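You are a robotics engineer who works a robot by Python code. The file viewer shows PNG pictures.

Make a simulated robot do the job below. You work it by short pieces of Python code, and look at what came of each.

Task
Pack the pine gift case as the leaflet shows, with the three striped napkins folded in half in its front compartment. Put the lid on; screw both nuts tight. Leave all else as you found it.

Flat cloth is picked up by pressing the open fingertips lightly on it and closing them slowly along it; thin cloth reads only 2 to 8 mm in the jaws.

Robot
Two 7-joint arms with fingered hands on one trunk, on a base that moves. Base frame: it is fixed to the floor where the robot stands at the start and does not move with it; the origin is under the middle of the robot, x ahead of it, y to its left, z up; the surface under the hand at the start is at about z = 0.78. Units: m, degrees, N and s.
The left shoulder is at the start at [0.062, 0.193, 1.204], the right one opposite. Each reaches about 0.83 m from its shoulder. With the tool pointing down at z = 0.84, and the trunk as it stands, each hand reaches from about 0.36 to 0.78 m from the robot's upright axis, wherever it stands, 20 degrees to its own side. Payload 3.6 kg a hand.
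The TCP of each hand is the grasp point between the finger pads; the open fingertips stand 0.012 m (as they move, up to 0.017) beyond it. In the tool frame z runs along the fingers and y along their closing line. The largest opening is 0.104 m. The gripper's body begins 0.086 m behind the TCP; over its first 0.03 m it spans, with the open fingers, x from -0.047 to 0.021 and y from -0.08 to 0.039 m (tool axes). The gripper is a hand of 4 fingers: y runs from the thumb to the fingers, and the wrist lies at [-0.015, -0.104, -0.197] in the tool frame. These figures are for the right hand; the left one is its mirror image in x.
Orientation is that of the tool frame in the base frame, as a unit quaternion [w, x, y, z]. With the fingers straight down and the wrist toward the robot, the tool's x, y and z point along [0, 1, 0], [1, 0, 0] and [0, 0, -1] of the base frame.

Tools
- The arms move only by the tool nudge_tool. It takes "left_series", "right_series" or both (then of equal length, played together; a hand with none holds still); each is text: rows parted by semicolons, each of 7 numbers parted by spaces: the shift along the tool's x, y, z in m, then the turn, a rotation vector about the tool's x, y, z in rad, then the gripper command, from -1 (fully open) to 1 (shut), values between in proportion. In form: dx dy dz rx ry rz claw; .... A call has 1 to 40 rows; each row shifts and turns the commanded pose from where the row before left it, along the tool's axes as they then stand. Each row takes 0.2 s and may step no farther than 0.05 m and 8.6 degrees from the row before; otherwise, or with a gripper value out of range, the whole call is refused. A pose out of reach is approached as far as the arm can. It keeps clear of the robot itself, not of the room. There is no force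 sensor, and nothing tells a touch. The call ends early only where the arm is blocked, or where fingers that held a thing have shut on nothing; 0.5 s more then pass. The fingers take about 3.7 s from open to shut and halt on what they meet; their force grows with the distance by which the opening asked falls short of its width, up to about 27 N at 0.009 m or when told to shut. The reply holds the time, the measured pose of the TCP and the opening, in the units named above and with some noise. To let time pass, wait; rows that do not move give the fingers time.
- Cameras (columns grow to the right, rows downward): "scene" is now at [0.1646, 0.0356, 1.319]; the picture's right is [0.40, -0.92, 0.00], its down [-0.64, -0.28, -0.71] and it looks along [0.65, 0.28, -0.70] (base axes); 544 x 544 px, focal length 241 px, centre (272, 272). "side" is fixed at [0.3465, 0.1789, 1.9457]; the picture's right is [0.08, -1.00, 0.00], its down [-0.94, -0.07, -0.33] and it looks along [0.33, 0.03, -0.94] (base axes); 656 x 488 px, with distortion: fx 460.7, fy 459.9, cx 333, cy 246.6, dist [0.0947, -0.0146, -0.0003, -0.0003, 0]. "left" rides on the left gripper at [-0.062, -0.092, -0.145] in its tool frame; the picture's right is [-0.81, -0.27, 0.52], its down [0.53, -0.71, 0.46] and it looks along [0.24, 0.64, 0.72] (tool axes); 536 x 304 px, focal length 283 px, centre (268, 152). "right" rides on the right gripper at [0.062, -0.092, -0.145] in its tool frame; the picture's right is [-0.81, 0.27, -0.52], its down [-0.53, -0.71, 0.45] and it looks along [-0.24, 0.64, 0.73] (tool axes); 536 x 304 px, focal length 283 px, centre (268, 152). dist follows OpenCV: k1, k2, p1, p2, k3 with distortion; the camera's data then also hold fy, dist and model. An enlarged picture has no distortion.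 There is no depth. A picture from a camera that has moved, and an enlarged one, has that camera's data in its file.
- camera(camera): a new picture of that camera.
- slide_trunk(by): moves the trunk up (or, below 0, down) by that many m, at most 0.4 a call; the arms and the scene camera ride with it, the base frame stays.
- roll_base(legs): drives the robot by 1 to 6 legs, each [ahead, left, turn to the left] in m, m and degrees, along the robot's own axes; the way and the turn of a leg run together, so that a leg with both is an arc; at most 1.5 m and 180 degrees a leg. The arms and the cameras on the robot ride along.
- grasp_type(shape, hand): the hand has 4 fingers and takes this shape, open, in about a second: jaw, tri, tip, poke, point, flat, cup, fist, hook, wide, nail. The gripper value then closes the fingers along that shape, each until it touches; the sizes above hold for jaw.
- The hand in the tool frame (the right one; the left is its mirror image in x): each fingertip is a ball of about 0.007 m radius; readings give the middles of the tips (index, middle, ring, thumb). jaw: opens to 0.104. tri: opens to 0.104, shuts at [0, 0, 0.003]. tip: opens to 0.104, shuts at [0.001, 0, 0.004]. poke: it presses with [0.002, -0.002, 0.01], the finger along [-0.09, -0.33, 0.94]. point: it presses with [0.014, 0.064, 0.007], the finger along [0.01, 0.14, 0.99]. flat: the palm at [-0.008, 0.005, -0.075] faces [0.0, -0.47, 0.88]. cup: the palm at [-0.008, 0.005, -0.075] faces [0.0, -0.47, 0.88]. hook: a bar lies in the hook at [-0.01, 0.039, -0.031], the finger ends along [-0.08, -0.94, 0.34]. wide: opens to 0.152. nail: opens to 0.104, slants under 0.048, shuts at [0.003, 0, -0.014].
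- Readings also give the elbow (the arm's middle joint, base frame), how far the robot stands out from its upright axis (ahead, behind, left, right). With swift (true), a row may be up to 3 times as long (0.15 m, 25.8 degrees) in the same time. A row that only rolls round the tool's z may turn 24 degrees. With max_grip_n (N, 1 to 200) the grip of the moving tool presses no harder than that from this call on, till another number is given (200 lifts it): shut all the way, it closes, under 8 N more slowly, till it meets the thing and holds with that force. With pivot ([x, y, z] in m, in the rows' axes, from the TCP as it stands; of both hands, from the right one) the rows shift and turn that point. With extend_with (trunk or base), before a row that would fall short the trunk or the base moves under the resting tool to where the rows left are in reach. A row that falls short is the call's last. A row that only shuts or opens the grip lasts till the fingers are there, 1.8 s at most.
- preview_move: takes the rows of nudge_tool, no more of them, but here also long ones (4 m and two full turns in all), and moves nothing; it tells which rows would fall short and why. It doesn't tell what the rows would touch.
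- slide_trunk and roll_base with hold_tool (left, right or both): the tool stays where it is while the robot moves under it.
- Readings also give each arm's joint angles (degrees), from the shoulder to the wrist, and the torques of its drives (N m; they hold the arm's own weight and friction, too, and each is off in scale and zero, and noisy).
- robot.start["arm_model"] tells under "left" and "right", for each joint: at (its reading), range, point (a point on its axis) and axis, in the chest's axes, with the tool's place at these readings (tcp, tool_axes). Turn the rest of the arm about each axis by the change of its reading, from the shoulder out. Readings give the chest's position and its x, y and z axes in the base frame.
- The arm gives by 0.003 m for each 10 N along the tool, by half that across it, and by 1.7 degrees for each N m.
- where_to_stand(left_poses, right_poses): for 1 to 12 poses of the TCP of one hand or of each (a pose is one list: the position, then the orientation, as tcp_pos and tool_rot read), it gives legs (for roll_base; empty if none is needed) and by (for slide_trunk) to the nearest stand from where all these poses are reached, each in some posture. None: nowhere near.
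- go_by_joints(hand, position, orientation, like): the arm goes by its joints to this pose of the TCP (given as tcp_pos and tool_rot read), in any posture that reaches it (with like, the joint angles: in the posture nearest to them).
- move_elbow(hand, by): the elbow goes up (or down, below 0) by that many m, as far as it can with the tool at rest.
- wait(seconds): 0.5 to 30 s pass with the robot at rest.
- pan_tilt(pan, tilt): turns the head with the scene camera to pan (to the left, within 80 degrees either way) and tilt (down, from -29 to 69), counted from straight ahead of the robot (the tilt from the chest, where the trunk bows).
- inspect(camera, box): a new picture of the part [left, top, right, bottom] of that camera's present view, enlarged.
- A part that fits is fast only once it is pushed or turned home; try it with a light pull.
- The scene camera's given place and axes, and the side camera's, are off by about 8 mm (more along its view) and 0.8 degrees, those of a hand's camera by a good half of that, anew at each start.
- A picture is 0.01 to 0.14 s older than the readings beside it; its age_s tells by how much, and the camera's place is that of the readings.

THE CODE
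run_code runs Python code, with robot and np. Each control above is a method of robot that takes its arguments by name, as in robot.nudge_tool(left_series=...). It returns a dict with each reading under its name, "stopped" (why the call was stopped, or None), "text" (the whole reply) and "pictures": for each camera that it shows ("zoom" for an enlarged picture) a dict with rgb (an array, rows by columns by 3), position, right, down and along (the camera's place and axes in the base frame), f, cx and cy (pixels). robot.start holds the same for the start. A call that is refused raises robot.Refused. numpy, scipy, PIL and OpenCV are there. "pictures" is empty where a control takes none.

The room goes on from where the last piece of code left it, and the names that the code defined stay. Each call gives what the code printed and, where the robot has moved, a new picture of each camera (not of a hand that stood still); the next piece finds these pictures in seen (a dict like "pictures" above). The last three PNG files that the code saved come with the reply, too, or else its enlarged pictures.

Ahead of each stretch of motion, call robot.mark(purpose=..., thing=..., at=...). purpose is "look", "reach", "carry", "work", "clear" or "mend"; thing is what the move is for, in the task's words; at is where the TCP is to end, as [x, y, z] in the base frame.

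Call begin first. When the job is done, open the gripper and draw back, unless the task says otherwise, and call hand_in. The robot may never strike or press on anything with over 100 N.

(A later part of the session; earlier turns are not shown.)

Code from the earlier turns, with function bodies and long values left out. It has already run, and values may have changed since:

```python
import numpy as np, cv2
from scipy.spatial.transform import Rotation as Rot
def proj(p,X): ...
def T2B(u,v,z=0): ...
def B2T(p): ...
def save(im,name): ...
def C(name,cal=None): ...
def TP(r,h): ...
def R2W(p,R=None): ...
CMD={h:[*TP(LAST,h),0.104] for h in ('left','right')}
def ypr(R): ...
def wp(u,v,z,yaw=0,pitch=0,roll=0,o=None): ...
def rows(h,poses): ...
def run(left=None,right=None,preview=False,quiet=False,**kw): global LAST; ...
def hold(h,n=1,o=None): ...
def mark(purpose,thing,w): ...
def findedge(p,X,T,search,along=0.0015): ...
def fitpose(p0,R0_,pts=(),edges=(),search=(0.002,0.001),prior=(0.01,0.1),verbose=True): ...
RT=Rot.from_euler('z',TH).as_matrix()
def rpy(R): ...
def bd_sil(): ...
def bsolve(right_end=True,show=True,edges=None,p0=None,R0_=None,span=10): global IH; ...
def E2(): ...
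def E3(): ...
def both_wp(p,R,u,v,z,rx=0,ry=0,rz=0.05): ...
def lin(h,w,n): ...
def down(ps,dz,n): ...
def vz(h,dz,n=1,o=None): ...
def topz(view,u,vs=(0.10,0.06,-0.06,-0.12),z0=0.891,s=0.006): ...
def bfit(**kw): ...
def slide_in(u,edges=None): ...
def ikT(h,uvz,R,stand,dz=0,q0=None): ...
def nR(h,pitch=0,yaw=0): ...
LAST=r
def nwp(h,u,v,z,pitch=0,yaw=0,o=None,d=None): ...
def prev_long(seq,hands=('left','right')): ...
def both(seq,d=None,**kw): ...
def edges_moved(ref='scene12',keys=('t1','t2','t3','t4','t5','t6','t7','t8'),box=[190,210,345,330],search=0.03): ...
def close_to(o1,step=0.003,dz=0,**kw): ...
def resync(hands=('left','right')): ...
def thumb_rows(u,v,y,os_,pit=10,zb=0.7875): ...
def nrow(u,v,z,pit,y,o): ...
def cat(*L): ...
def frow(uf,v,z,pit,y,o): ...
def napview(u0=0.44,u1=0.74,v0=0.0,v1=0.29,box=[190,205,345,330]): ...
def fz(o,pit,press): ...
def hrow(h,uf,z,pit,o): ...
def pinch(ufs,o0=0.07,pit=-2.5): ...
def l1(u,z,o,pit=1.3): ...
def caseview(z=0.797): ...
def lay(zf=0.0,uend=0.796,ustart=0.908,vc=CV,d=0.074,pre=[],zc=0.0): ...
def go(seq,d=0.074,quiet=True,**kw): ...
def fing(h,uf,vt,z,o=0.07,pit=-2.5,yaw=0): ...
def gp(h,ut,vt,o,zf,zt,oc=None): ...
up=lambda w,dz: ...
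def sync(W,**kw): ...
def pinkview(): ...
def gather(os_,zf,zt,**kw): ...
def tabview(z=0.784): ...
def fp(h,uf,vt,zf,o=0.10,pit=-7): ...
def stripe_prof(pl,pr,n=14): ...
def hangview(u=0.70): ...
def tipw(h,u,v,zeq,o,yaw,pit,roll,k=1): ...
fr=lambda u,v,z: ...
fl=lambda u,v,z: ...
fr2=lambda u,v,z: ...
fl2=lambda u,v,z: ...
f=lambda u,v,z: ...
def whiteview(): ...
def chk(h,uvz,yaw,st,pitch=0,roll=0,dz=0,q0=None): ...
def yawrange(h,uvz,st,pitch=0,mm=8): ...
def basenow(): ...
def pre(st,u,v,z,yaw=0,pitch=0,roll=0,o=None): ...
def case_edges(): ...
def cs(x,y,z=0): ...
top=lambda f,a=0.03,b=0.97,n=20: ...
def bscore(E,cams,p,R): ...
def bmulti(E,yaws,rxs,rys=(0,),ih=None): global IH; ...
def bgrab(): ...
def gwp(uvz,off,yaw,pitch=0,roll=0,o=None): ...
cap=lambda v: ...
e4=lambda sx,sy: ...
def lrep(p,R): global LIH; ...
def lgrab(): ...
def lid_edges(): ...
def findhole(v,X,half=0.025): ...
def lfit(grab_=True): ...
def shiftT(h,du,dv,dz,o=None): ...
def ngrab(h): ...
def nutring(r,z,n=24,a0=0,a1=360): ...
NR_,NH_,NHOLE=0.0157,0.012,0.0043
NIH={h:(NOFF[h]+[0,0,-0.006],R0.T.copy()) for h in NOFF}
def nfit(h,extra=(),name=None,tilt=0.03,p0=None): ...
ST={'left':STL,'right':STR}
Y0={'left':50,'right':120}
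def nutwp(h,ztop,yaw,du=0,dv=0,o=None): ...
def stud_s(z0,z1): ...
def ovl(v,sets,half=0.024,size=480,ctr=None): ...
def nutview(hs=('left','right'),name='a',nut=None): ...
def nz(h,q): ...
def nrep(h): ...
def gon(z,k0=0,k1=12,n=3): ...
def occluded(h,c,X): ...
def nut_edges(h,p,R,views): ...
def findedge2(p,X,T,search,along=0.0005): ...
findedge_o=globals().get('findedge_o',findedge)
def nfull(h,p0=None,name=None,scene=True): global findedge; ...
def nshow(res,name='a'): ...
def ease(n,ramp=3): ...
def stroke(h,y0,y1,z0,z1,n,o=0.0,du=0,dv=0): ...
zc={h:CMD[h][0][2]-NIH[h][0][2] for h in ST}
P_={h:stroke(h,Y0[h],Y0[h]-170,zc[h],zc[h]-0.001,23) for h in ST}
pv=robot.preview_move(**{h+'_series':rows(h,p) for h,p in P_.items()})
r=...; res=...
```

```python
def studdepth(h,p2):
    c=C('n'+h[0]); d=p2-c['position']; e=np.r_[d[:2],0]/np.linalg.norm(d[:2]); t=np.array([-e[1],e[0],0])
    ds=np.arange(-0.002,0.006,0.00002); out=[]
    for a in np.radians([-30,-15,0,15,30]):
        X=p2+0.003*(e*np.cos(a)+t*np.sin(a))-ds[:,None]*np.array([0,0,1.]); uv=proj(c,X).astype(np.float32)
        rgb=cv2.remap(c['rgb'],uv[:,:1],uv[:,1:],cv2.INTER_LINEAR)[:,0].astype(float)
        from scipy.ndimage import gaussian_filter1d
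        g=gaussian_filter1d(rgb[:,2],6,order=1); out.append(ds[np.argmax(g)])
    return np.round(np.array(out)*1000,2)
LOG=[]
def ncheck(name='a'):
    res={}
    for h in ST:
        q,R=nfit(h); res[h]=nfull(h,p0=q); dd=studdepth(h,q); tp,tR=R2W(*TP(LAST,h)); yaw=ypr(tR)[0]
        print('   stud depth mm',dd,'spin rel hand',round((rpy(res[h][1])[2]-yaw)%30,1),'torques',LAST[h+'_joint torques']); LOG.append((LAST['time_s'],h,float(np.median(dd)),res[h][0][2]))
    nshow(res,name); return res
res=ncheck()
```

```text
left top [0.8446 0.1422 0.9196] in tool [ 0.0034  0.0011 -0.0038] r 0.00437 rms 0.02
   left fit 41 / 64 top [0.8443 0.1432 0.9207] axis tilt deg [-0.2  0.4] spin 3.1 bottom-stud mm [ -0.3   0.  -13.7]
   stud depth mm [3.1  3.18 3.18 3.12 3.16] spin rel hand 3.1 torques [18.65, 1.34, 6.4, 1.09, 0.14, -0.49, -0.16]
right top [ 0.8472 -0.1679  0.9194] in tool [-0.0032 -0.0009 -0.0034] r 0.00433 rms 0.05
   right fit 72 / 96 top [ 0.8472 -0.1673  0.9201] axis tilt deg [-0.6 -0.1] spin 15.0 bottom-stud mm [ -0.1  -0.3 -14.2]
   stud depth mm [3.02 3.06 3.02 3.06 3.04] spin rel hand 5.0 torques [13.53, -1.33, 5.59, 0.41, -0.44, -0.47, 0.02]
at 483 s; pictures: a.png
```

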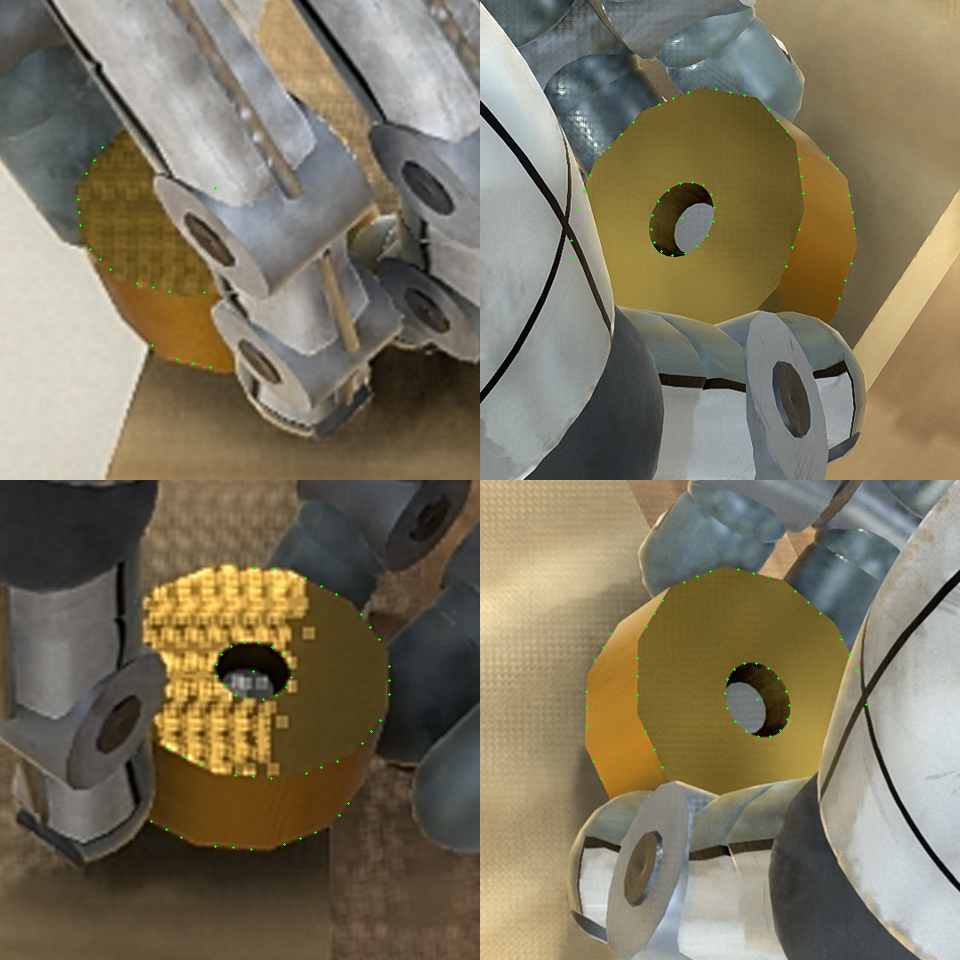

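```python
YA={'left':55,'right':135}; YB={'left':-140,'right':-60}
def ax(h,z,yaw,o): return wp(ST[h][0],ST[h][1],z,yaw,0,0,o)
def yaw_now(h): return ypr(R2W(CMD[h][0],CMD[h][1])[1])[0]
def back_rows(h,z,ya,o=0.046,n=11):
    y0=yaw_now(h); first=ax(h,z,y0+5,o)
    return [first]+[ax(h,z,y0+5+(ya-y0-5)*t,o) for t in ease(n,2)]
def turn_rows(h,z,ya,yb,n=18): return [ax(h,z,ya+(yb-ya)*t,0.0) for t in ease(n,3)]
def regrip(z,ya,grip,hs=('left','right'),n=11):
    r=run(**{h:hold(h,1,o=0.046) for h in hs},quiet=True); print('open',[r[h+'_opening'] for h in hs],r['time_s'])
    assert min(r[h+'_opening'] for h in hs)>0.04
    P_={h:back_rows(h,z[h],ya[h],n=n) for h in hs}
    pv=robot.preview_move(**{h+'_series':rows(h,p) for h,p in P_.items()}); assert 'every row is in reach' in pv['text'],pv['text']
    r=run(**{h:p+[(p[-1][0],p[-1][1],0.0)] for h,p in P_.items()},max_grip_n=grip); print([r[h+'_fingertips'] for h in hs]); return r
def turn(z,yb,hs=('left','right'),n=18,**kw):
    P_={h:turn_rows(h,z[h],yaw_now(h),yb[h],n) for h in hs}
    pv=robot.preview_move(**{h+'_series':rows(h,p) for h,p in P_.items()}); assert 'every row is in reach' in pv['text'],pv['text']
    r=run(**P_,**kw); print([r[h+'_fingertips'] for h in hs]); return r
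zt={h:0.9173+0.0031-0.0035-0.0007 for h in ST}
mark('work','nuts',ax('right',zt['right'],YB['right'],0))
r=regrip(zt,YA,14)
for h in ST: NIH[h]=(np.array([0,0,-0.004]),NIH[h][1])
res=ncheck()
```

```text
NOTE ["left joints allow a turn about the tool's z of: [80.0, -250.0]", "right joints allow a turn about the tool's z of: [50.0, -100.0]"]
open [0.0452, 0.0432] 484.5
NOTE ["left joints allow a turn about the tool's z of: [250.0, -80.0]", "right joints allow a turn about the tool's z of: [70.0, -90.0]"]
left uvz [0.8447 0.1431 0.9178] ypr [54.9 -0.1 -0.1] open 0.024 err_uvz_mm [0.1 0.1 1.6] rot 0.21 q [  91.   41.  -76.  107.   37. -106.  107.] elb [0.6  0.3  1.11]
right uvz [ 0.848  -0.1672  0.9176] ypr [134.7   0.    0.3] open 0.024 err_uvz_mm [ 0.5 -0.2  1.4] rot 0.41 q [109.  31. -98.  68. 127. -82. -98.] elb [ 0.71 -0.4   1.17]
t 489.1 stopped None base [0.3518, -0.0087, 21.7] chest [0.3916, 0.0093, 1.2129]
[[[-0.0067, 0.0192, 0.0047], [0.0106, 0.0179, 0.004], [0.027, 0.0135, -0.0003], [-0.0003, -0.0208, 0.0027]], [[0.0073, 0.0198, 0.0041], [-0.0106, 0.0178, 0.0041], [-0.0272, 0.014, 0.0013], [0.0004, -0.0188, 0.0031]]]
left top [0.8444 0.1424 0.9218] in tool [-0.0001 -0.0007 -0.004 ] r 0.00429 rms 0.03
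   left fit 49 / 72 top [0.8445 0.1438 0.9199] axis tilt deg [-0.7 -0.5] spin 3.4 bottom-stud mm [  0.1   0.9 -14.5]
   stud depth mm [3.26 3.2  3.14 3.16 3.12] spin rel hand 8.6 torques [15.26, 0.31, 8.09, 2.26, -0.72, -0.2, -0.13]
right top [ 0.8481 -0.168   0.9216] in tool [ 0.0004 -0.0007 -0.004 ] r 0.00425 rms 0.04
   right fit 44 / 87 top [ 0.8478 -0.167   0.9201] axis tilt deg [ 1.3 -0. ] spin 16.8 bottom-stud mm [ -0.1   0.  -14.2]
   stud depth mm [3.02 3.06 3.06 3.   3.04] spin rel hand 2.1 torques [16.07, -1.21, 5.83, 1.28, 1.15, -0.39, 0.09]
at 489 s; pictures: scene, right, left, side, a.png
```

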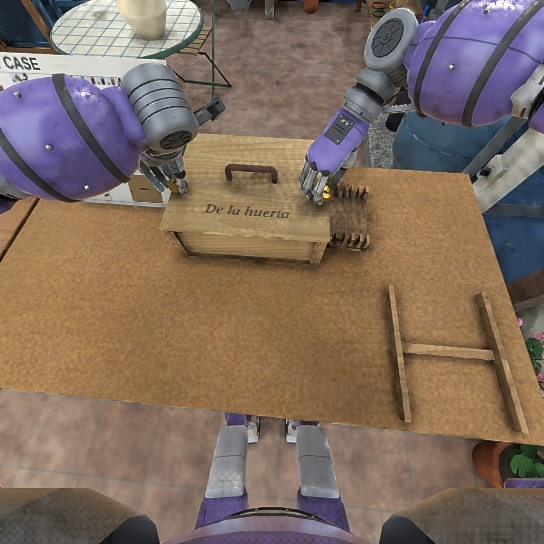

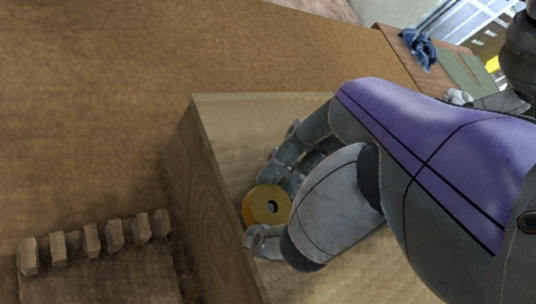

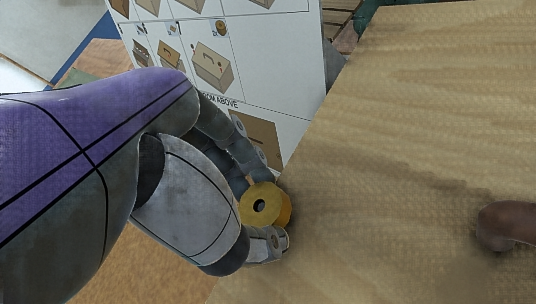

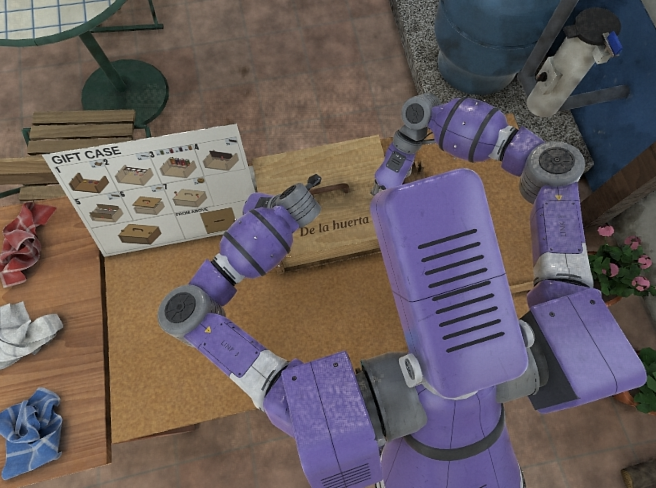

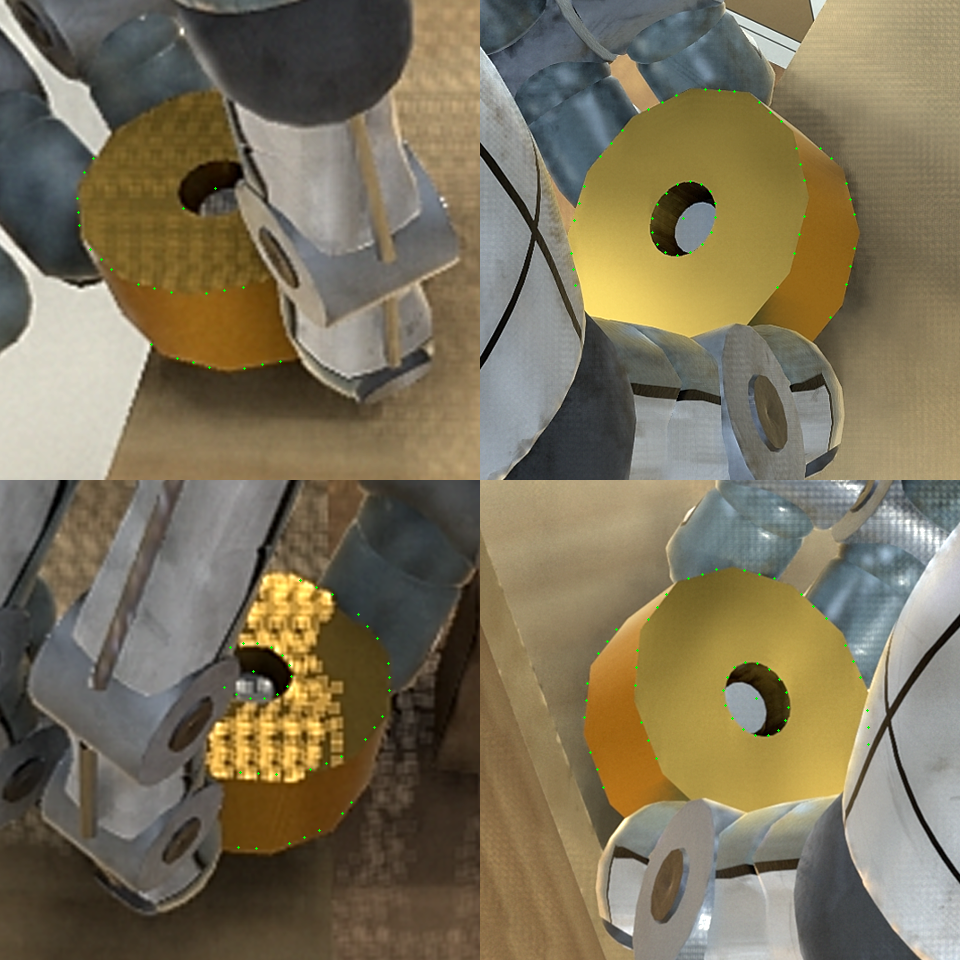

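```python
for h in ST: NIH[h]=(np.array([0,0,-0.0025]),NIH[h][1])
r=turn(zt,YB); res=ncheck()
```

```text
NOTE ["left joints allow a turn about the tool's z of: [60.0, -270.0]", "right joints allow a turn about the tool's z of: [40.0, -110.0]"]
left uvz [0.8448 0.1436 0.9175] ypr [-139.9    0.     0.4] open 0.0222 err_uvz_mm [0.2 0.6 1.3] rot 0.39 q [ 102.   28.  -80.   47.  110. -106. -123.] elb [0.65 0.24 1.15]
right uvz [ 0.8471 -0.1663  0.9172] ypr [-59.8  -0.    0.5] open 0.0225 err_uvz_mm [-0.4  0.7  1. ] rot 0.54 q [ 115.   22. -106.  100.   65. -104.  144.] elb [ 0.72 -0.36  1.2 ]
t 493.6 stopped None base [0.3517, -0.0087, 21.7] chest [0.3909, 0.0092, 1.2139]
[[[-0.0062, 0.019, 0.0043], [0.0106, 0.0179, 0.004], [0.0274, 0.0132, -0.0003], [0.0003, -0.02, 0.0029]], [[0.0052, 0.0201, 0.0038], [-0.0106, 0.0178, 0.0041], [-0.0272, 0.014, 0.0013], [0.001, -0.0193, 0.0025]]]
left top [0.8449 0.1451 0.92  ] in tool [-0.0011 -0.0011 -0.0025] r 0.00388 rms 0.39
   left fit 51 / 58 top [0.8444 0.1436 0.9202] axis tilt deg [-0.3  0.4] spin 19.0 bottom-stud mm [ -0.1   0.5 -14.2]
   stud depth mm [0.16 0.24 0.22 0.22 0.26] spin rel hand 8.8 torques [20.89, -1.23, 6.97, 2.12, 0.87, -0.56, -0.1]
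right top [ 0.8477 -0.1647  0.9197] in tool [ 0.0014 -0.0011 -0.0025] r 0.00437 rms 0.45
   right fit 10 / 97 top [ 0.8483 -0.1662  0.9182] axis tilt deg [1.8 7.7] spin 27.1 bottom-stud mm [  0.3  -1.5 -15.9]
   stud depth mm [-0.62 -0.5  -0.42 -0.3  -0.12] spin rel hand 26.9 torques [16.06, -1.45, 6.64, -0.3, -1.19, -0.23, 0.2]
at 494 s; pictures: scene, right, left, side, a.png
```

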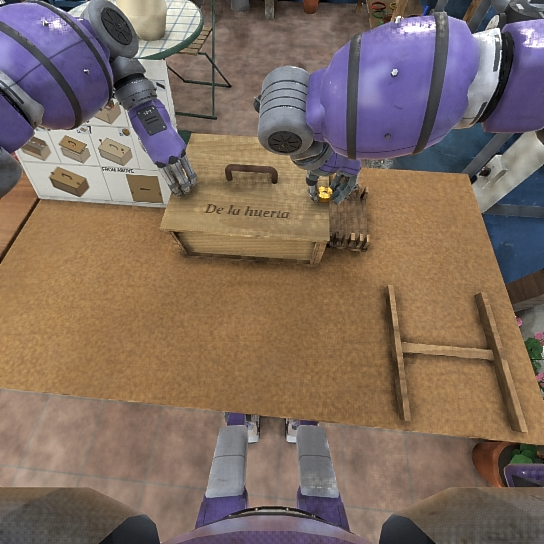

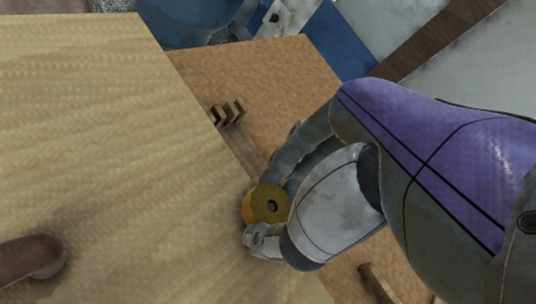

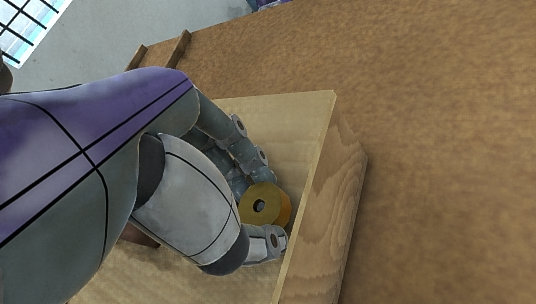

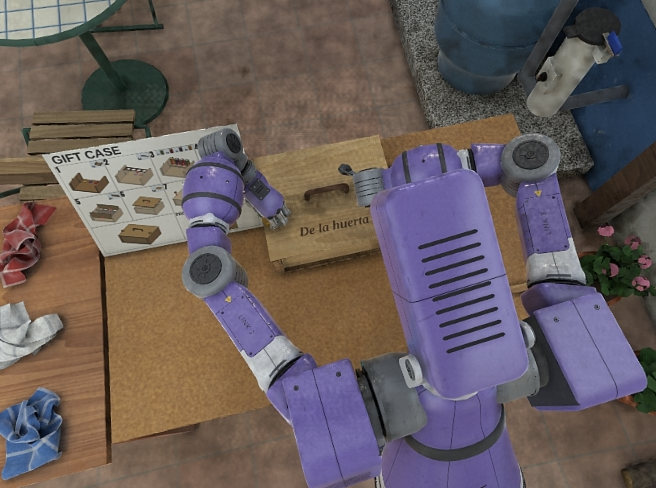

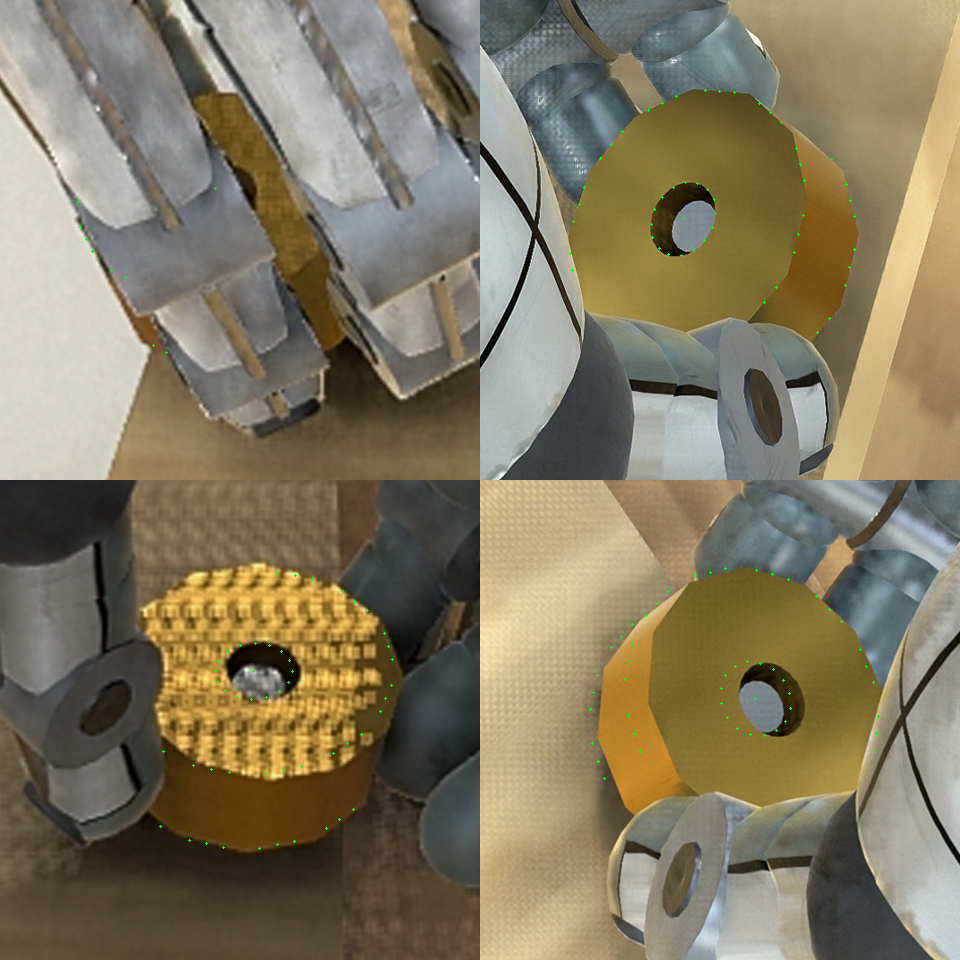

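```python
def nouter(h,zexp):
    global findedge
    ngrab(h); v='n'+h[0]; c=C(v); tp,tR=R2W(*TP(LAST,h)); best=None; findedge=findedge2
    try:
        for dz in (0,-0.001,0.001):
            q=T2B(ST[h][0],ST[h][1],zexp+dz)
            for a in range(0,30,6):
                R1=RT@Rot.from_euler('z',a,degrees=True).as_matrix(); E=[(vv,[s for s in sam if np.linalg.norm(s[0][:2])>0.01]) for vv,sam in nut_edges(h,q,R1,[v])]
                p2,R2=fitpose(q,R1,[],E,search=(0.0012,0.0006),prior=(0.002,[0.004,0.004,0.2]),verbose=False); n=0;tot=0
                for vv,sam in E:
                    for m,t in sam:
                        tot+=1; e=findedge(c,p2+R2@m,R2@t,0.0006)
                        if e and abs((proj(c,p2+R2@m)[0]-e[0])@e[1])/e[2]<0.00012: n+=1
                if best is None or n>best[0]: best=(n,tot,p2,R2,E)
            if best[0]>0.75*best[1]: break
    finally: findedge=findedge_o
    n,tot,p2,R2,E=best; dd=studdepth(h,p2); yaw=ypr(tR)[0]; sp=rpy(R2)[2]%30
    print(h,'fit',n,'/',tot,'top',B2T(p2),'spin',round(sp,1),'rel hand',round((sp-yaw)%30,1),'yaw',round(yaw,1),'stud depth',dd,'torques',LAST[h+'_joint torques'])
    LOG.append((LAST['time_s'],h,float(np.median(dd)),sp,yaw))
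    return ovl(v,[(np.array([p2+R2@m for vv,sam in E for m,t in sam]+[p2+m for m,t in nutring(NHOLE,0,16)]),(0,255,0))],ctr=p2-[0,0,0.004],half=0.024,size=520)
def ncheck2(zexp,hs=('left','right')): save(np.hstack([nouter(h,zexp) for h in hs]),'a')
ncheck2(0.9197)
```

```text
left fit 32 / 35 top [0.8444 0.1438 0.9204] spin 17.9 rel hand 7.8 yaw -139.9 stud depth [2.44 2.5  2.44 2.34 2.38] torques [20.89, -1.23, 6.97, 2.12, 0.87, -0.56, -0.1]
right fit 30 / 33 top [ 0.8472 -0.1663  0.9205] spin 2.2 rel hand 2.1 yaw -59.8 stud depth [2.46 2.4  2.44 2.42 2.34] torques [16.06, -1.45, 6.64, -0.3, -1.19, -0.23, 0.2]
at 494 s; pictures: a.png
```

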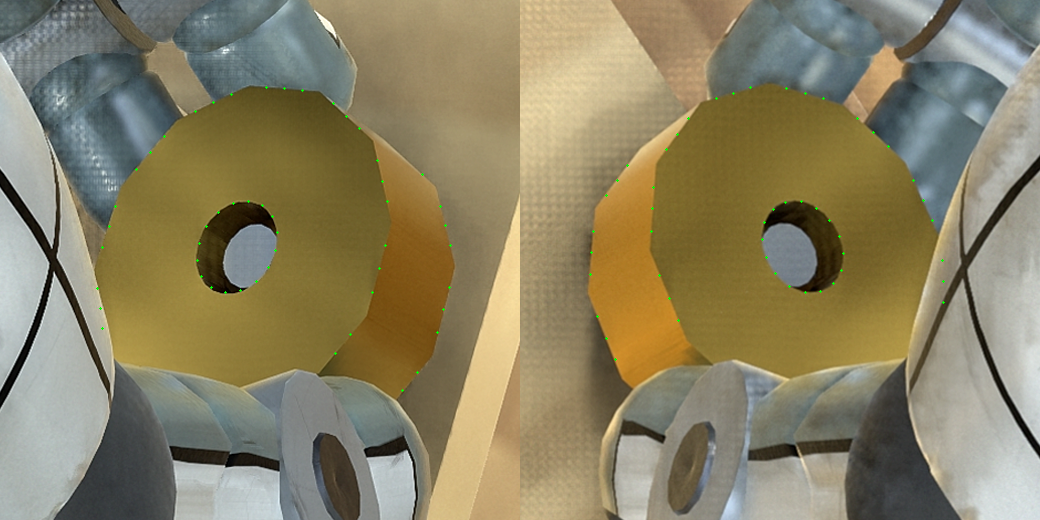

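```python
def cycle(depth,grip,hs=('left','right'),n=18):
    zt={h:0.9173+depth-0.0035-0.0009 for h in ST}
    mark('work','nuts',ax(hs[-1],zt[hs[-1]],YB[hs[-1]],0))
    regrip(zt,YA,grip,hs); ncheck2(0.9173+depth,hs)
    r=turn(zt,YB,hs,n); ncheck2(0.9173+depth-0.0006,hs); return r
r=cycle(0.0024,14)
```

```text
NOTE ["left joints allow a turn about the tool's z of: [60.0, -270.0]", "right joints allow a turn about the tool's z of: [40.0, -110.0]"]
open [0.0452, 0.0452] 495.6
NOTE ["left joints allow a turn about the tool's z of: [250.0, -80.0]", "right joints allow a turn about the tool's z of: [70.0, -90.0]"]
left uvz [0.8445 0.1436 0.9165] ypr [54.9  0.  -0.1] open 0.023 err_uvz_mm [-0.1  0.6  1.2] rot 0.18 q [  90.   41.  -76.  107.   37. -106.  107.] elb [0.59 0.3  1.11]
right uvz [ 0.8471 -0.1665  0.9168] ypr [134.7   0.1   0.1] open 0.022 err_uvz_mm [-0.4  0.5  1.5] rot 0.34 q [110.  31. -99.  68. 128. -81. -99.] elb [ 0.71 -0.4   1.18]
t 500.3 stopped None base [0.3517, -0.0087, 21.7] chest [0.391, 0.0094, 1.2135]
[[[-0.0071, 0.019, 0.0042], [0.0107, 0.0171, 0.0037], [0.027, 0.0122, -0.0007], [-0.0001, -0.0194, 0.0031]], [[0.0064, 0.019, 0.0042], [-0.0117, 0.0167, 0.0042], [-0.027, 0.0098, 0.0001], [-0.0002, -0.0223, 0.0033]]]
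left fit 33 / 33 top [0.8446 0.1427 0.9208] spin 16.0 rel hand 21.2 yaw 54.9 stud depth [2.5  2.5  2.44 2.46 2.42] torques [15.85, -0.13, 8.36, 2.66, -0.73, -0.02, -0.11]
right fit 33 / 36 top [ 0.8482 -0.1679  0.9205] spin 0.9 rel hand 16.2 yaw 134.7 stud depth [2.46 2.52 2.46 2.36 2.38] torques [15.82, -0.37, 5.81, 0.11, 0.74, -0.24, 0.02]
NOTE ["left joints allow a turn about the tool's z of: [60.0, -270.0]", "right joints allow a turn about the tool's z of: [40.0, -110.0]"]
left uvz [0.8452 0.1425 0.9164] ypr [-140.2    0.1    0. ] open 0.0217 err_uvz_mm [ 0.6 -0.5  1.1] rot 0.24 q [ 102.   28.  -80.   47.  109. -107. -124.] elb [0.65 0.24 1.14]
right uvz [ 0.8484 -0.1668  0.9163] ypr [-60.6   0.5   0.2] open 0.0203 err_uvz_mm [0.9 0.2 1. ] rot 0.77 q [ 114.   22. -106.   99.   64. -105.  144.] elb [ 0.72 -0.35  1.19]
t 504.5 stopped None base [0.3517, -0.0087, 21.7] chest [0.3918, 0.0092, 1.2133]
[[[-0.0051, 0.0191, 0.0035], [0.011, 0.0163, 0.0032], [0.027, 0.0122, -0.0007], [-0.0004, -0.0197, 0.0019]], [[0.0063, 0.0179, 0.0053], [-0.011, 0.0169, 0.0038], [-0.027, 0.0098, 0.0001], [-0.0002, -0.0206, 0.0028]]]
left fit 32 / 34 top [0.8444 0.1438 0.9199] spin 1.8 rel hand 22.0 yaw -140.2 stud depth [1.76 1.8  1.74 1.72 1.74] torques [19.84, 1.37, 6.38, 1.51, 0.37, -1.26, 0.01]
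right fit 31 / 34 top [ 0.8472 -0.1666  0.9194] spin 17.8 rel hand 18.4 yaw -60.6 stud depth [1.7  1.64 1.68 1.66 1.62] torques [14.79, -1.63, 6.09, 1.1, 0.04, -0.35, 0.0]
at 505 s; pictures: scene, side, a.png
```

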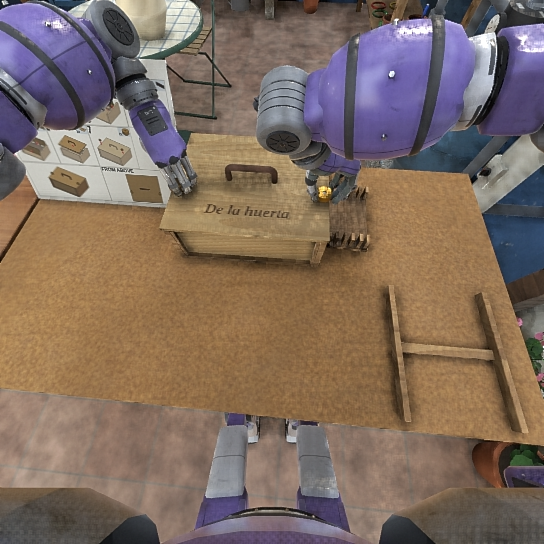

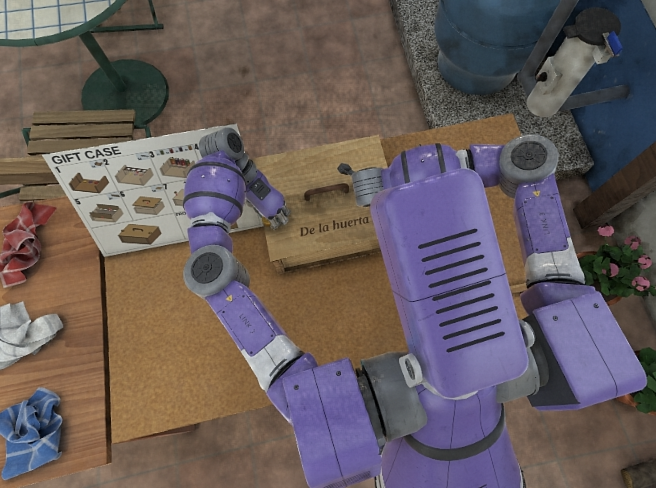

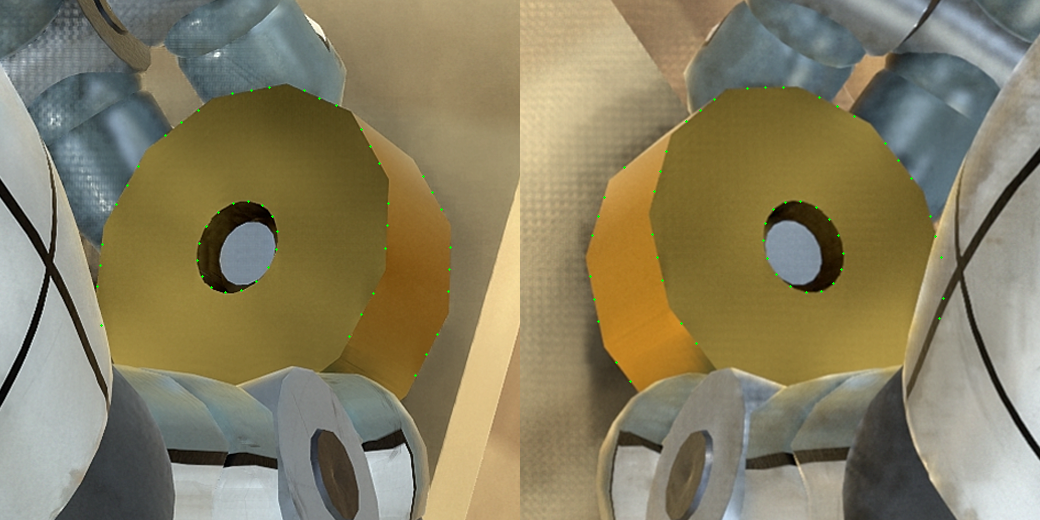

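```python
r=cycle(0.0017,16)
```

```text
NOTE ["left joints allow a turn about the tool's z of: [60.0, -270.0]", "right joints allow a turn about the tool's z of: [40.0, -110.0]"]
open [0.046, 0.0442] 505.9
NOTE ["left joints allow a turn about the tool's z of: [250.0, -80.0]", "right joints allow a turn about the tool's z of: [70.0, -90.0]"]
left uvz [0.8442 0.143  0.9165] ypr [54.6 -0.2 -0.2] open 0.024 err_uvz_mm [-0.4  0.   1.9] rot 0.46 q [  90.   41.  -76.  107.   37. -106.  107.] elb [0.59 0.3  1.11]
right uvz [ 0.8475 -0.1659  0.9159] ypr [134.9   0.1  -0.1] open 0.0213 err_uvz_mm [0.  1.1 1.3] rot 0.13 q [ 110.   30. -100.   68.  128.  -81.  -99.] elb [ 0.71 -0.4   1.18]
t 510.8 stopped None base [0.3518, -0.0087, 21.7] chest [0.3909, 0.0093, 1.2142]
[[[-0.006, 0.0186, 0.0046], [0.0106, 0.0173, 0.0042], [0.0281, 0.0145, 0.0002], [0.0002, -0.0199, 0.0033]], [[0.0071, 0.0181, 0.0044], [-0.0107, 0.015, 0.0034], [-0.0261, 0.0094, 0.0003], [0.0002, -0.0214, 0.003]]]
left fit 32 / 34 top [0.8444 0.1425 0.9205] spin 4.0 rel hand 9.4 yaw 54.6 stud depth [1.82 1.8  1.74 1.8  1.78] torques [15.63, 0.87, 8.23, 2.2, -0.89, -0.27, -0.1]
right fit 33 / 35 top [ 0.848  -0.1674  0.9191] spin 18.6 rel hand 3.7 yaw 134.9 stud depth [1.6  1.62 1.68 1.64 1.68] torques [16.0, -0.5, 5.46, 0.11, 0.64, -0.6, 0.1]
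NOTE ["left joints allow a turn about the tool's z of: [60.0, -270.0]", "right joints allow a turn about the tool's z of: [40.0, -110.0]"]
left uvz [0.8452 0.1425 0.9162] ypr [-140.4    0.4    0.6] open 0.021 err_uvz_mm [ 0.6 -0.5  1.6] rot 0.85 q [ 102.   28.  -80.   47.  109. -107. -124.] elb [0.65 0.24 1.14]
right uvz [ 0.8472 -0.1675  0.9154] ypr [-60.3   0.2   0.2] open 0.0195 err_uvz_mm [-0.3 -0.5  0.8] rot 0.43 q [ 113.   22. -105.  100.   64. -105.  144.] elb [ 0.72 -0.36  1.19]
t 515.0 stopped None base [0.3517, -0.0087, 21.7] chest [0.3916, 0.0093, 1.2128]
[[[-0.0069, 0.0176, 0.0038], [0.011, 0.0155, 0.0037], [0.0274, 0.0127, 0.0001], [0.0002, -0.0199, 0.0033]], [[0.0064, 0.0182, 0.0056], [-0.0112, 0.0156, 0.004], [-0.0261, 0.0094, 0.0003], [0.0005, -0.0198, 0.003]]]
left fit 33 / 35 top [0.8447 0.1442 0.92  ] spin 19.6 rel hand 10.0 yaw -140.4 stud depth [1.06 1.12 1.16 1.14 1.22] torques [19.55, -1.12, 6.05, 2.04, 1.22, -1.43, -0.04]
right fit 29 / 32 top [ 0.8472 -0.1667  0.9187] spin 4.6 rel hand 5.0 yaw -60.3 stud depth [1.04 0.98 1.02 1.04 1.02] torques [15.41, -2.09, 7.04, -0.11, -1.08, 0.01, 0.24]
at 515 s; pictures: scene, side, a.png
```

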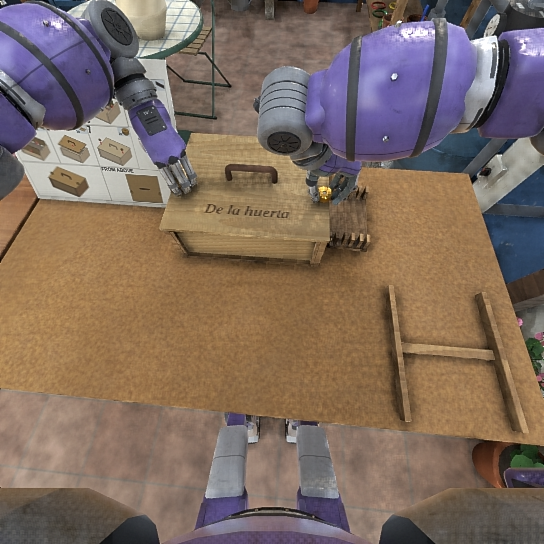

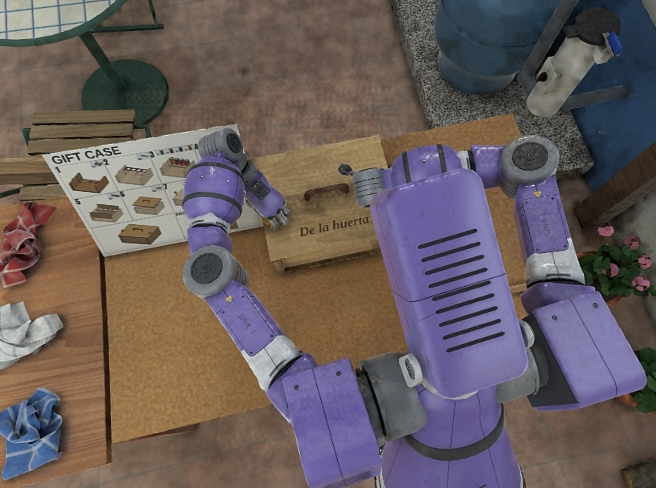

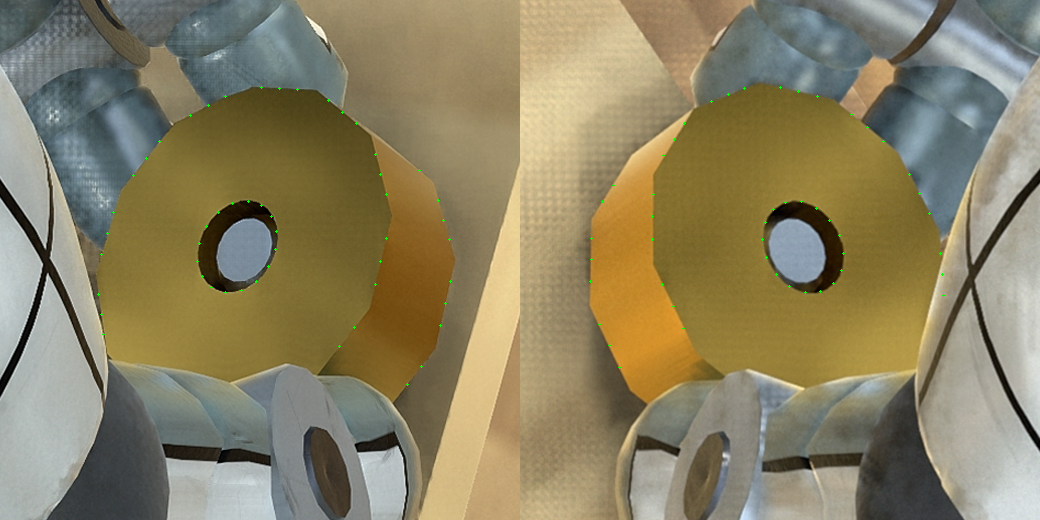

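```python
r=cycle(0.0009,16)
```

```text
NOTE ["left joints allow a turn about the tool's z of: [60.0, -270.0]", "right joints allow a turn about the tool's z of: [40.0, -110.0]"]
open [0.044, 0.0462] 516.4
NOTE ["left joints allow a turn about the tool's z of: [250.0, -80.0]", "right joints allow a turn about the tool's z of: [70.0, -90.0]"]
left uvz [0.8443 0.1432 0.9153] ypr [54.9  0.2  0.2] open 0.023 err_uvz_mm [-0.3  0.2  1.5] rot 0.29 q [  91.   41.  -76.  107.   37. -106.  107.] elb [0.6  0.3  1.11]
right uvz [ 0.8481 -0.1668  0.9152] ypr [134.7  -0.3  -0.2] open 0.0238 err_uvz_mm [0.6 0.2 1.4] rot 0.48 q [ 110.   31. -100.   68.  128.  -80.  -99.] elb [ 0.71 -0.4   1.18]
t 521.0 stopped None base [0.3518, -0.0087, 21.7] chest [0.3911, 0.009, 1.2141]
[[[-0.0055, 0.0198, 0.0037], [0.0108, 0.018, 0.0036], [0.0274, 0.0127, -0.0004], [0.0003, -0.0213, 0.0029]], [[0.0065, 0.0199, 0.0044], [-0.0116, 0.0169, 0.0041], [-0.0267, 0.0141, 0.0018], [0.0004, -0.0195, 0.0028]]]
left fit 33 / 35 top [0.8445 0.1427 0.9193] spin 19.9 rel hand 25.1 yaw 54.9 stud depth [1.12 1.08 1.04 1.04 1.02] torques [15.62, 0.55, 8.15, 1.91, -0.84, -0.26, -0.12]
right fit 29 / 33 top [ 0.848  -0.1673  0.9187] spin 4.5 rel hand 19.8 yaw 134.7 stud depth [0.96 1.04 1.04 0.98 1.02] torques [15.71, -0.96, 5.73, 0.56, 1.01, -0.44, 0.08]
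NOTE ["left joints allow a turn about the tool's z of: [60.0, -270.0]", "right joints allow a turn about the tool's z of: [40.0, -110.0]"]
left uvz [0.845  0.1433 0.9152] ypr [-139.9   -0.     0.1] open 0.0208 err_uvz_mm [0.4 0.3 1.4] rot 0.19 q [ 102.   28.  -81.   47.  110. -106. -124.] elb [0.65 0.24 1.14]
right uvz [ 0.8469 -0.1664  0.9146] ypr [-60.   -0.1   0.4] open 0.0225 err_uvz_mm [-0.6  0.6  0.8] rot 0.41 q [ 114.   22. -106.  100.   64. -104.  144.] elb [ 0.72 -0.36  1.19]
t 525.5 stopped None base [0.3517, -0.0087, 21.7] chest [0.3912, 0.0093, 1.2127]
[[[-0.0078, 0.0187, 0.0044], [0.0113, 0.0173, 0.0042], [0.0277, 0.012, 0.0003], [0.0001, -0.0204, 0.003]], [[0.0074, 0.0201, 0.0043], [-0.012, 0.0162, 0.0034], [-0.0267, 0.0141, 0.0018], [-0.0009, -0.0194, 0.0026]]]
left fit 30 / 34 top [0.8446 0.1441 0.919 ] spin 5.0 rel hand 24.8 yaw -139.9 stud depth [0.34 0.42 0.44 0.42 0.46] torques [20.55, -0.24, 6.77, 1.92, 0.96, -0.81, -0.08]
right fit 33 / 35 top [ 0.8471 -0.1664  0.9184] spin 23.6 rel hand 23.6 yaw -60.0 stud depth [0.38 0.34 0.38 0.4  0.34] torques [16.27, -0.99, 7.18, -0.31, -1.73, -0.19, 0.28]
at 526 s; pictures: scene, right, side, a.png
```

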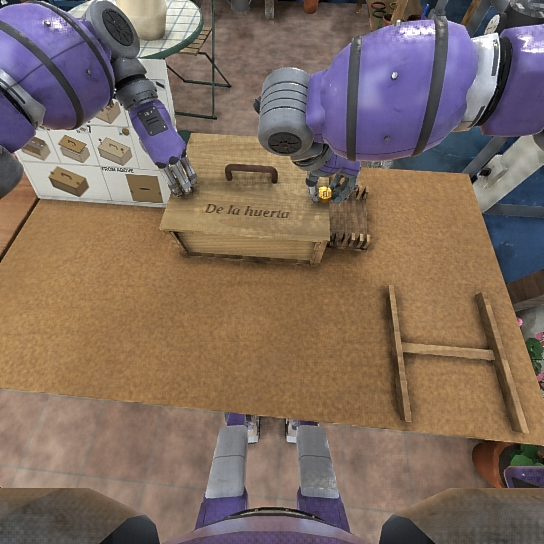

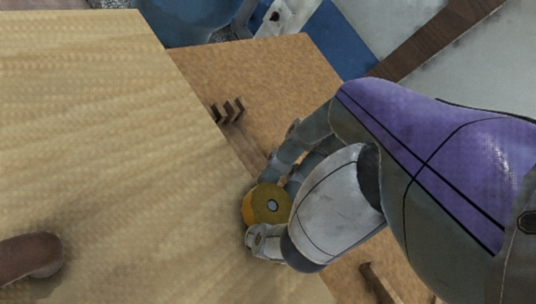

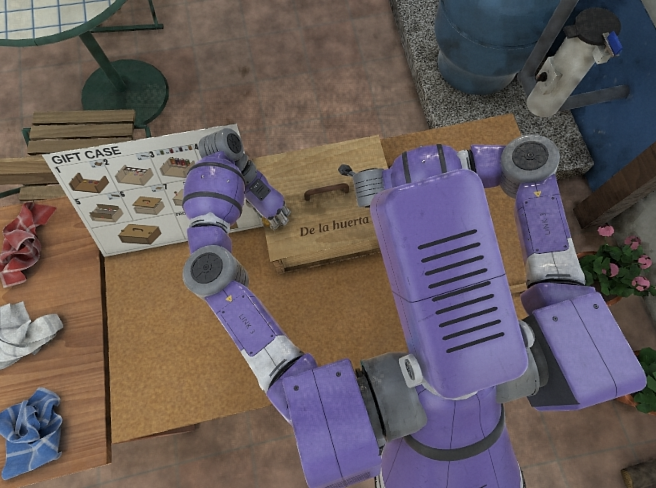

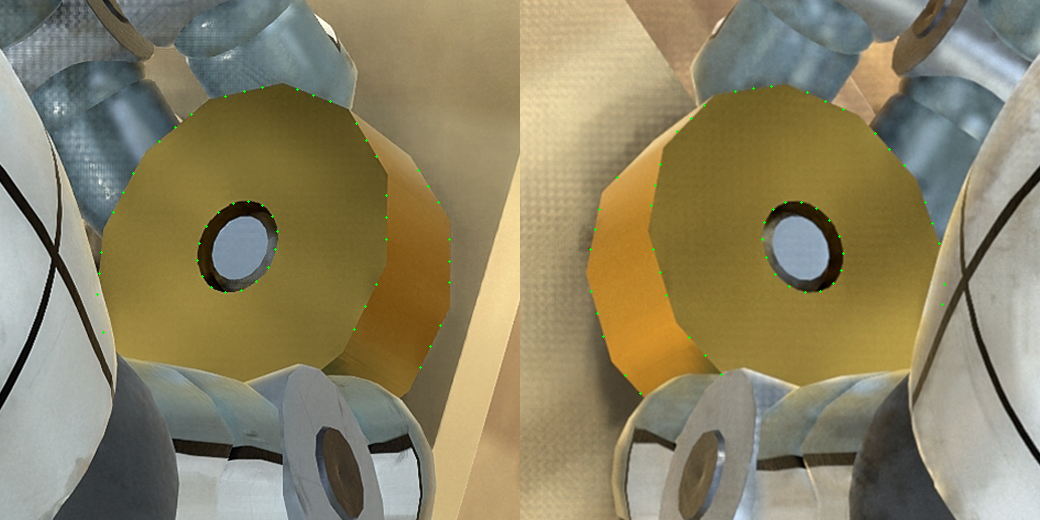

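```python
zt={h:0.9173+0.0003-0.0035-0.0009 for h in ST}
mark('work','nuts',ax('right',zt['right'],0,0))
regrip(zt,YA,22); ncheck2(0.9182)
r=turn(zt,{h:YA[h]-120 for h in ST},n=14); ncheck2(0.9178)
```

```text
NOTE ["left joints allow a turn about the tool's z of: [60.0, -270.0]", "right joints allow a turn about the tool's z of: [40.0, -110.0]"]
open [0.043, 0.0457] 527.4
NOTE ["left joints allow a turn about the tool's z of: [250.0, -80.0]", "right joints allow a turn about the tool's z of: [70.0, -90.0]"]
left uvz [0.8441 0.1433 0.9155] ypr [54.9  0.1  0.2] open 0.0195 err_uvz_mm [-0.5  0.3  2.3] rot 0.29 q [  91.   41.  -77.  107.   37. -106.  107.] elb [0.6  0.3  1.11]
right uvz [ 0.8474 -0.1667  0.9147] ypr [134.7   0.    0.3] open 0.0205 err_uvz_mm [-0.1  0.3  1.5] rot 0.41 q [ 110.   30. -101.   68.  129.  -80. -100.] elb [ 0.71 -0.4   1.18]
t 532.1 stopped None base [0.3518, -0.0087, 21.7] chest [0.3909, 0.0092, 1.2139]
[[[-0.0064, 0.0193, 0.0052], [0.0123, 0.0165, 0.0036], [0.028, 0.01, 0.0008], [0.0006, -0.0187, 0.003]], [[0.006, 0.0178, 0.0037], [-0.0107, 0.017, 0.0041], [-0.0272, 0.012, 0.0], [-0.0001, -0.021, 0.003]]]
left fit 32 / 34 top [0.8446 0.1423 0.9191] spin 4.7 rel hand 9.8 yaw 54.9 stud depth [0.44 0.44 0.38 0.42 0.4 ] torques [15.36, -0.04, 7.92, 2.32, -0.74, -0.14, -0.12]
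right fit 32 / 34 top [ 0.8479 -0.1672  0.918 ] spin 25.3 rel hand 10.6 yaw 134.7 stud depth [0.32 0.34 0.36 0.3  0.34] torques [15.82, -0.7, 5.67, 0.35, 0.7, -0.23, 0.1]
NOTE ["left joints allow a turn about the tool's z of: [130.0, -200.0]", "right joints allow a turn about the tool's z of: [120.0, -40.0]"]
left uvz [0.8459 0.1437 0.9152] ypr [-65.1   0.6   0. ] open 0.0175 err_uvz_mm [1.3 0.7 2. ] rot 0.63 q [ 95.  56. -78.  88. 106. -57. -48.] elb [0.54 0.35 1.14]
right uvz [ 0.8476 -0.1666  0.9146] ypr [14.9  0.1 -0.1] open 0.0187 err_uvz_mm [0.1 0.4 1.4] rot 0.13 q [ 118.   45. -112.  118.   43.  -60.   81.] elb [ 0.67 -0.47  1.2 ]
t 535.3 stopped None base [0.3517, -0.0087, 21.7] chest [0.3914, 0.0098, 1.213]
[[[-0.0055, 0.0192, 0.0046], [0.0112, 0.0148, 0.0037], [0.028, 0.01, 0.0008], [-0.002, -0.0203, 0.0022]], [[0.006, 0.0178, 0.0037], [-0.0107, 0.017, 0.0041], [-0.0272, 0.012, 0.0], [0.0002, -0.0198, 0.0029]]]
left fit 32 / 34 top [0.8439 0.1437 0.9185] spin 5.1 rel hand 10.3 yaw -65.1 stud depth [-0.04 -0.02  0.    0.02 -0.04] torques [14.69, -0.59, 9.01, 3.16, 1.3, 0.41, -0.04]
right fit 30 / 33 top [ 0.8467 -0.1672  0.9181] spin 25.1 rel hand 10.1 yaw 14.9 stud depth [-0.06 -0.02 -0.1  -0.04 -0.04] torques [13.25, -2.09, 7.67, 0.99, -0.66, 0.48, 0.12]
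at 535 s; pictures: scene, right, left, side, a.png
```

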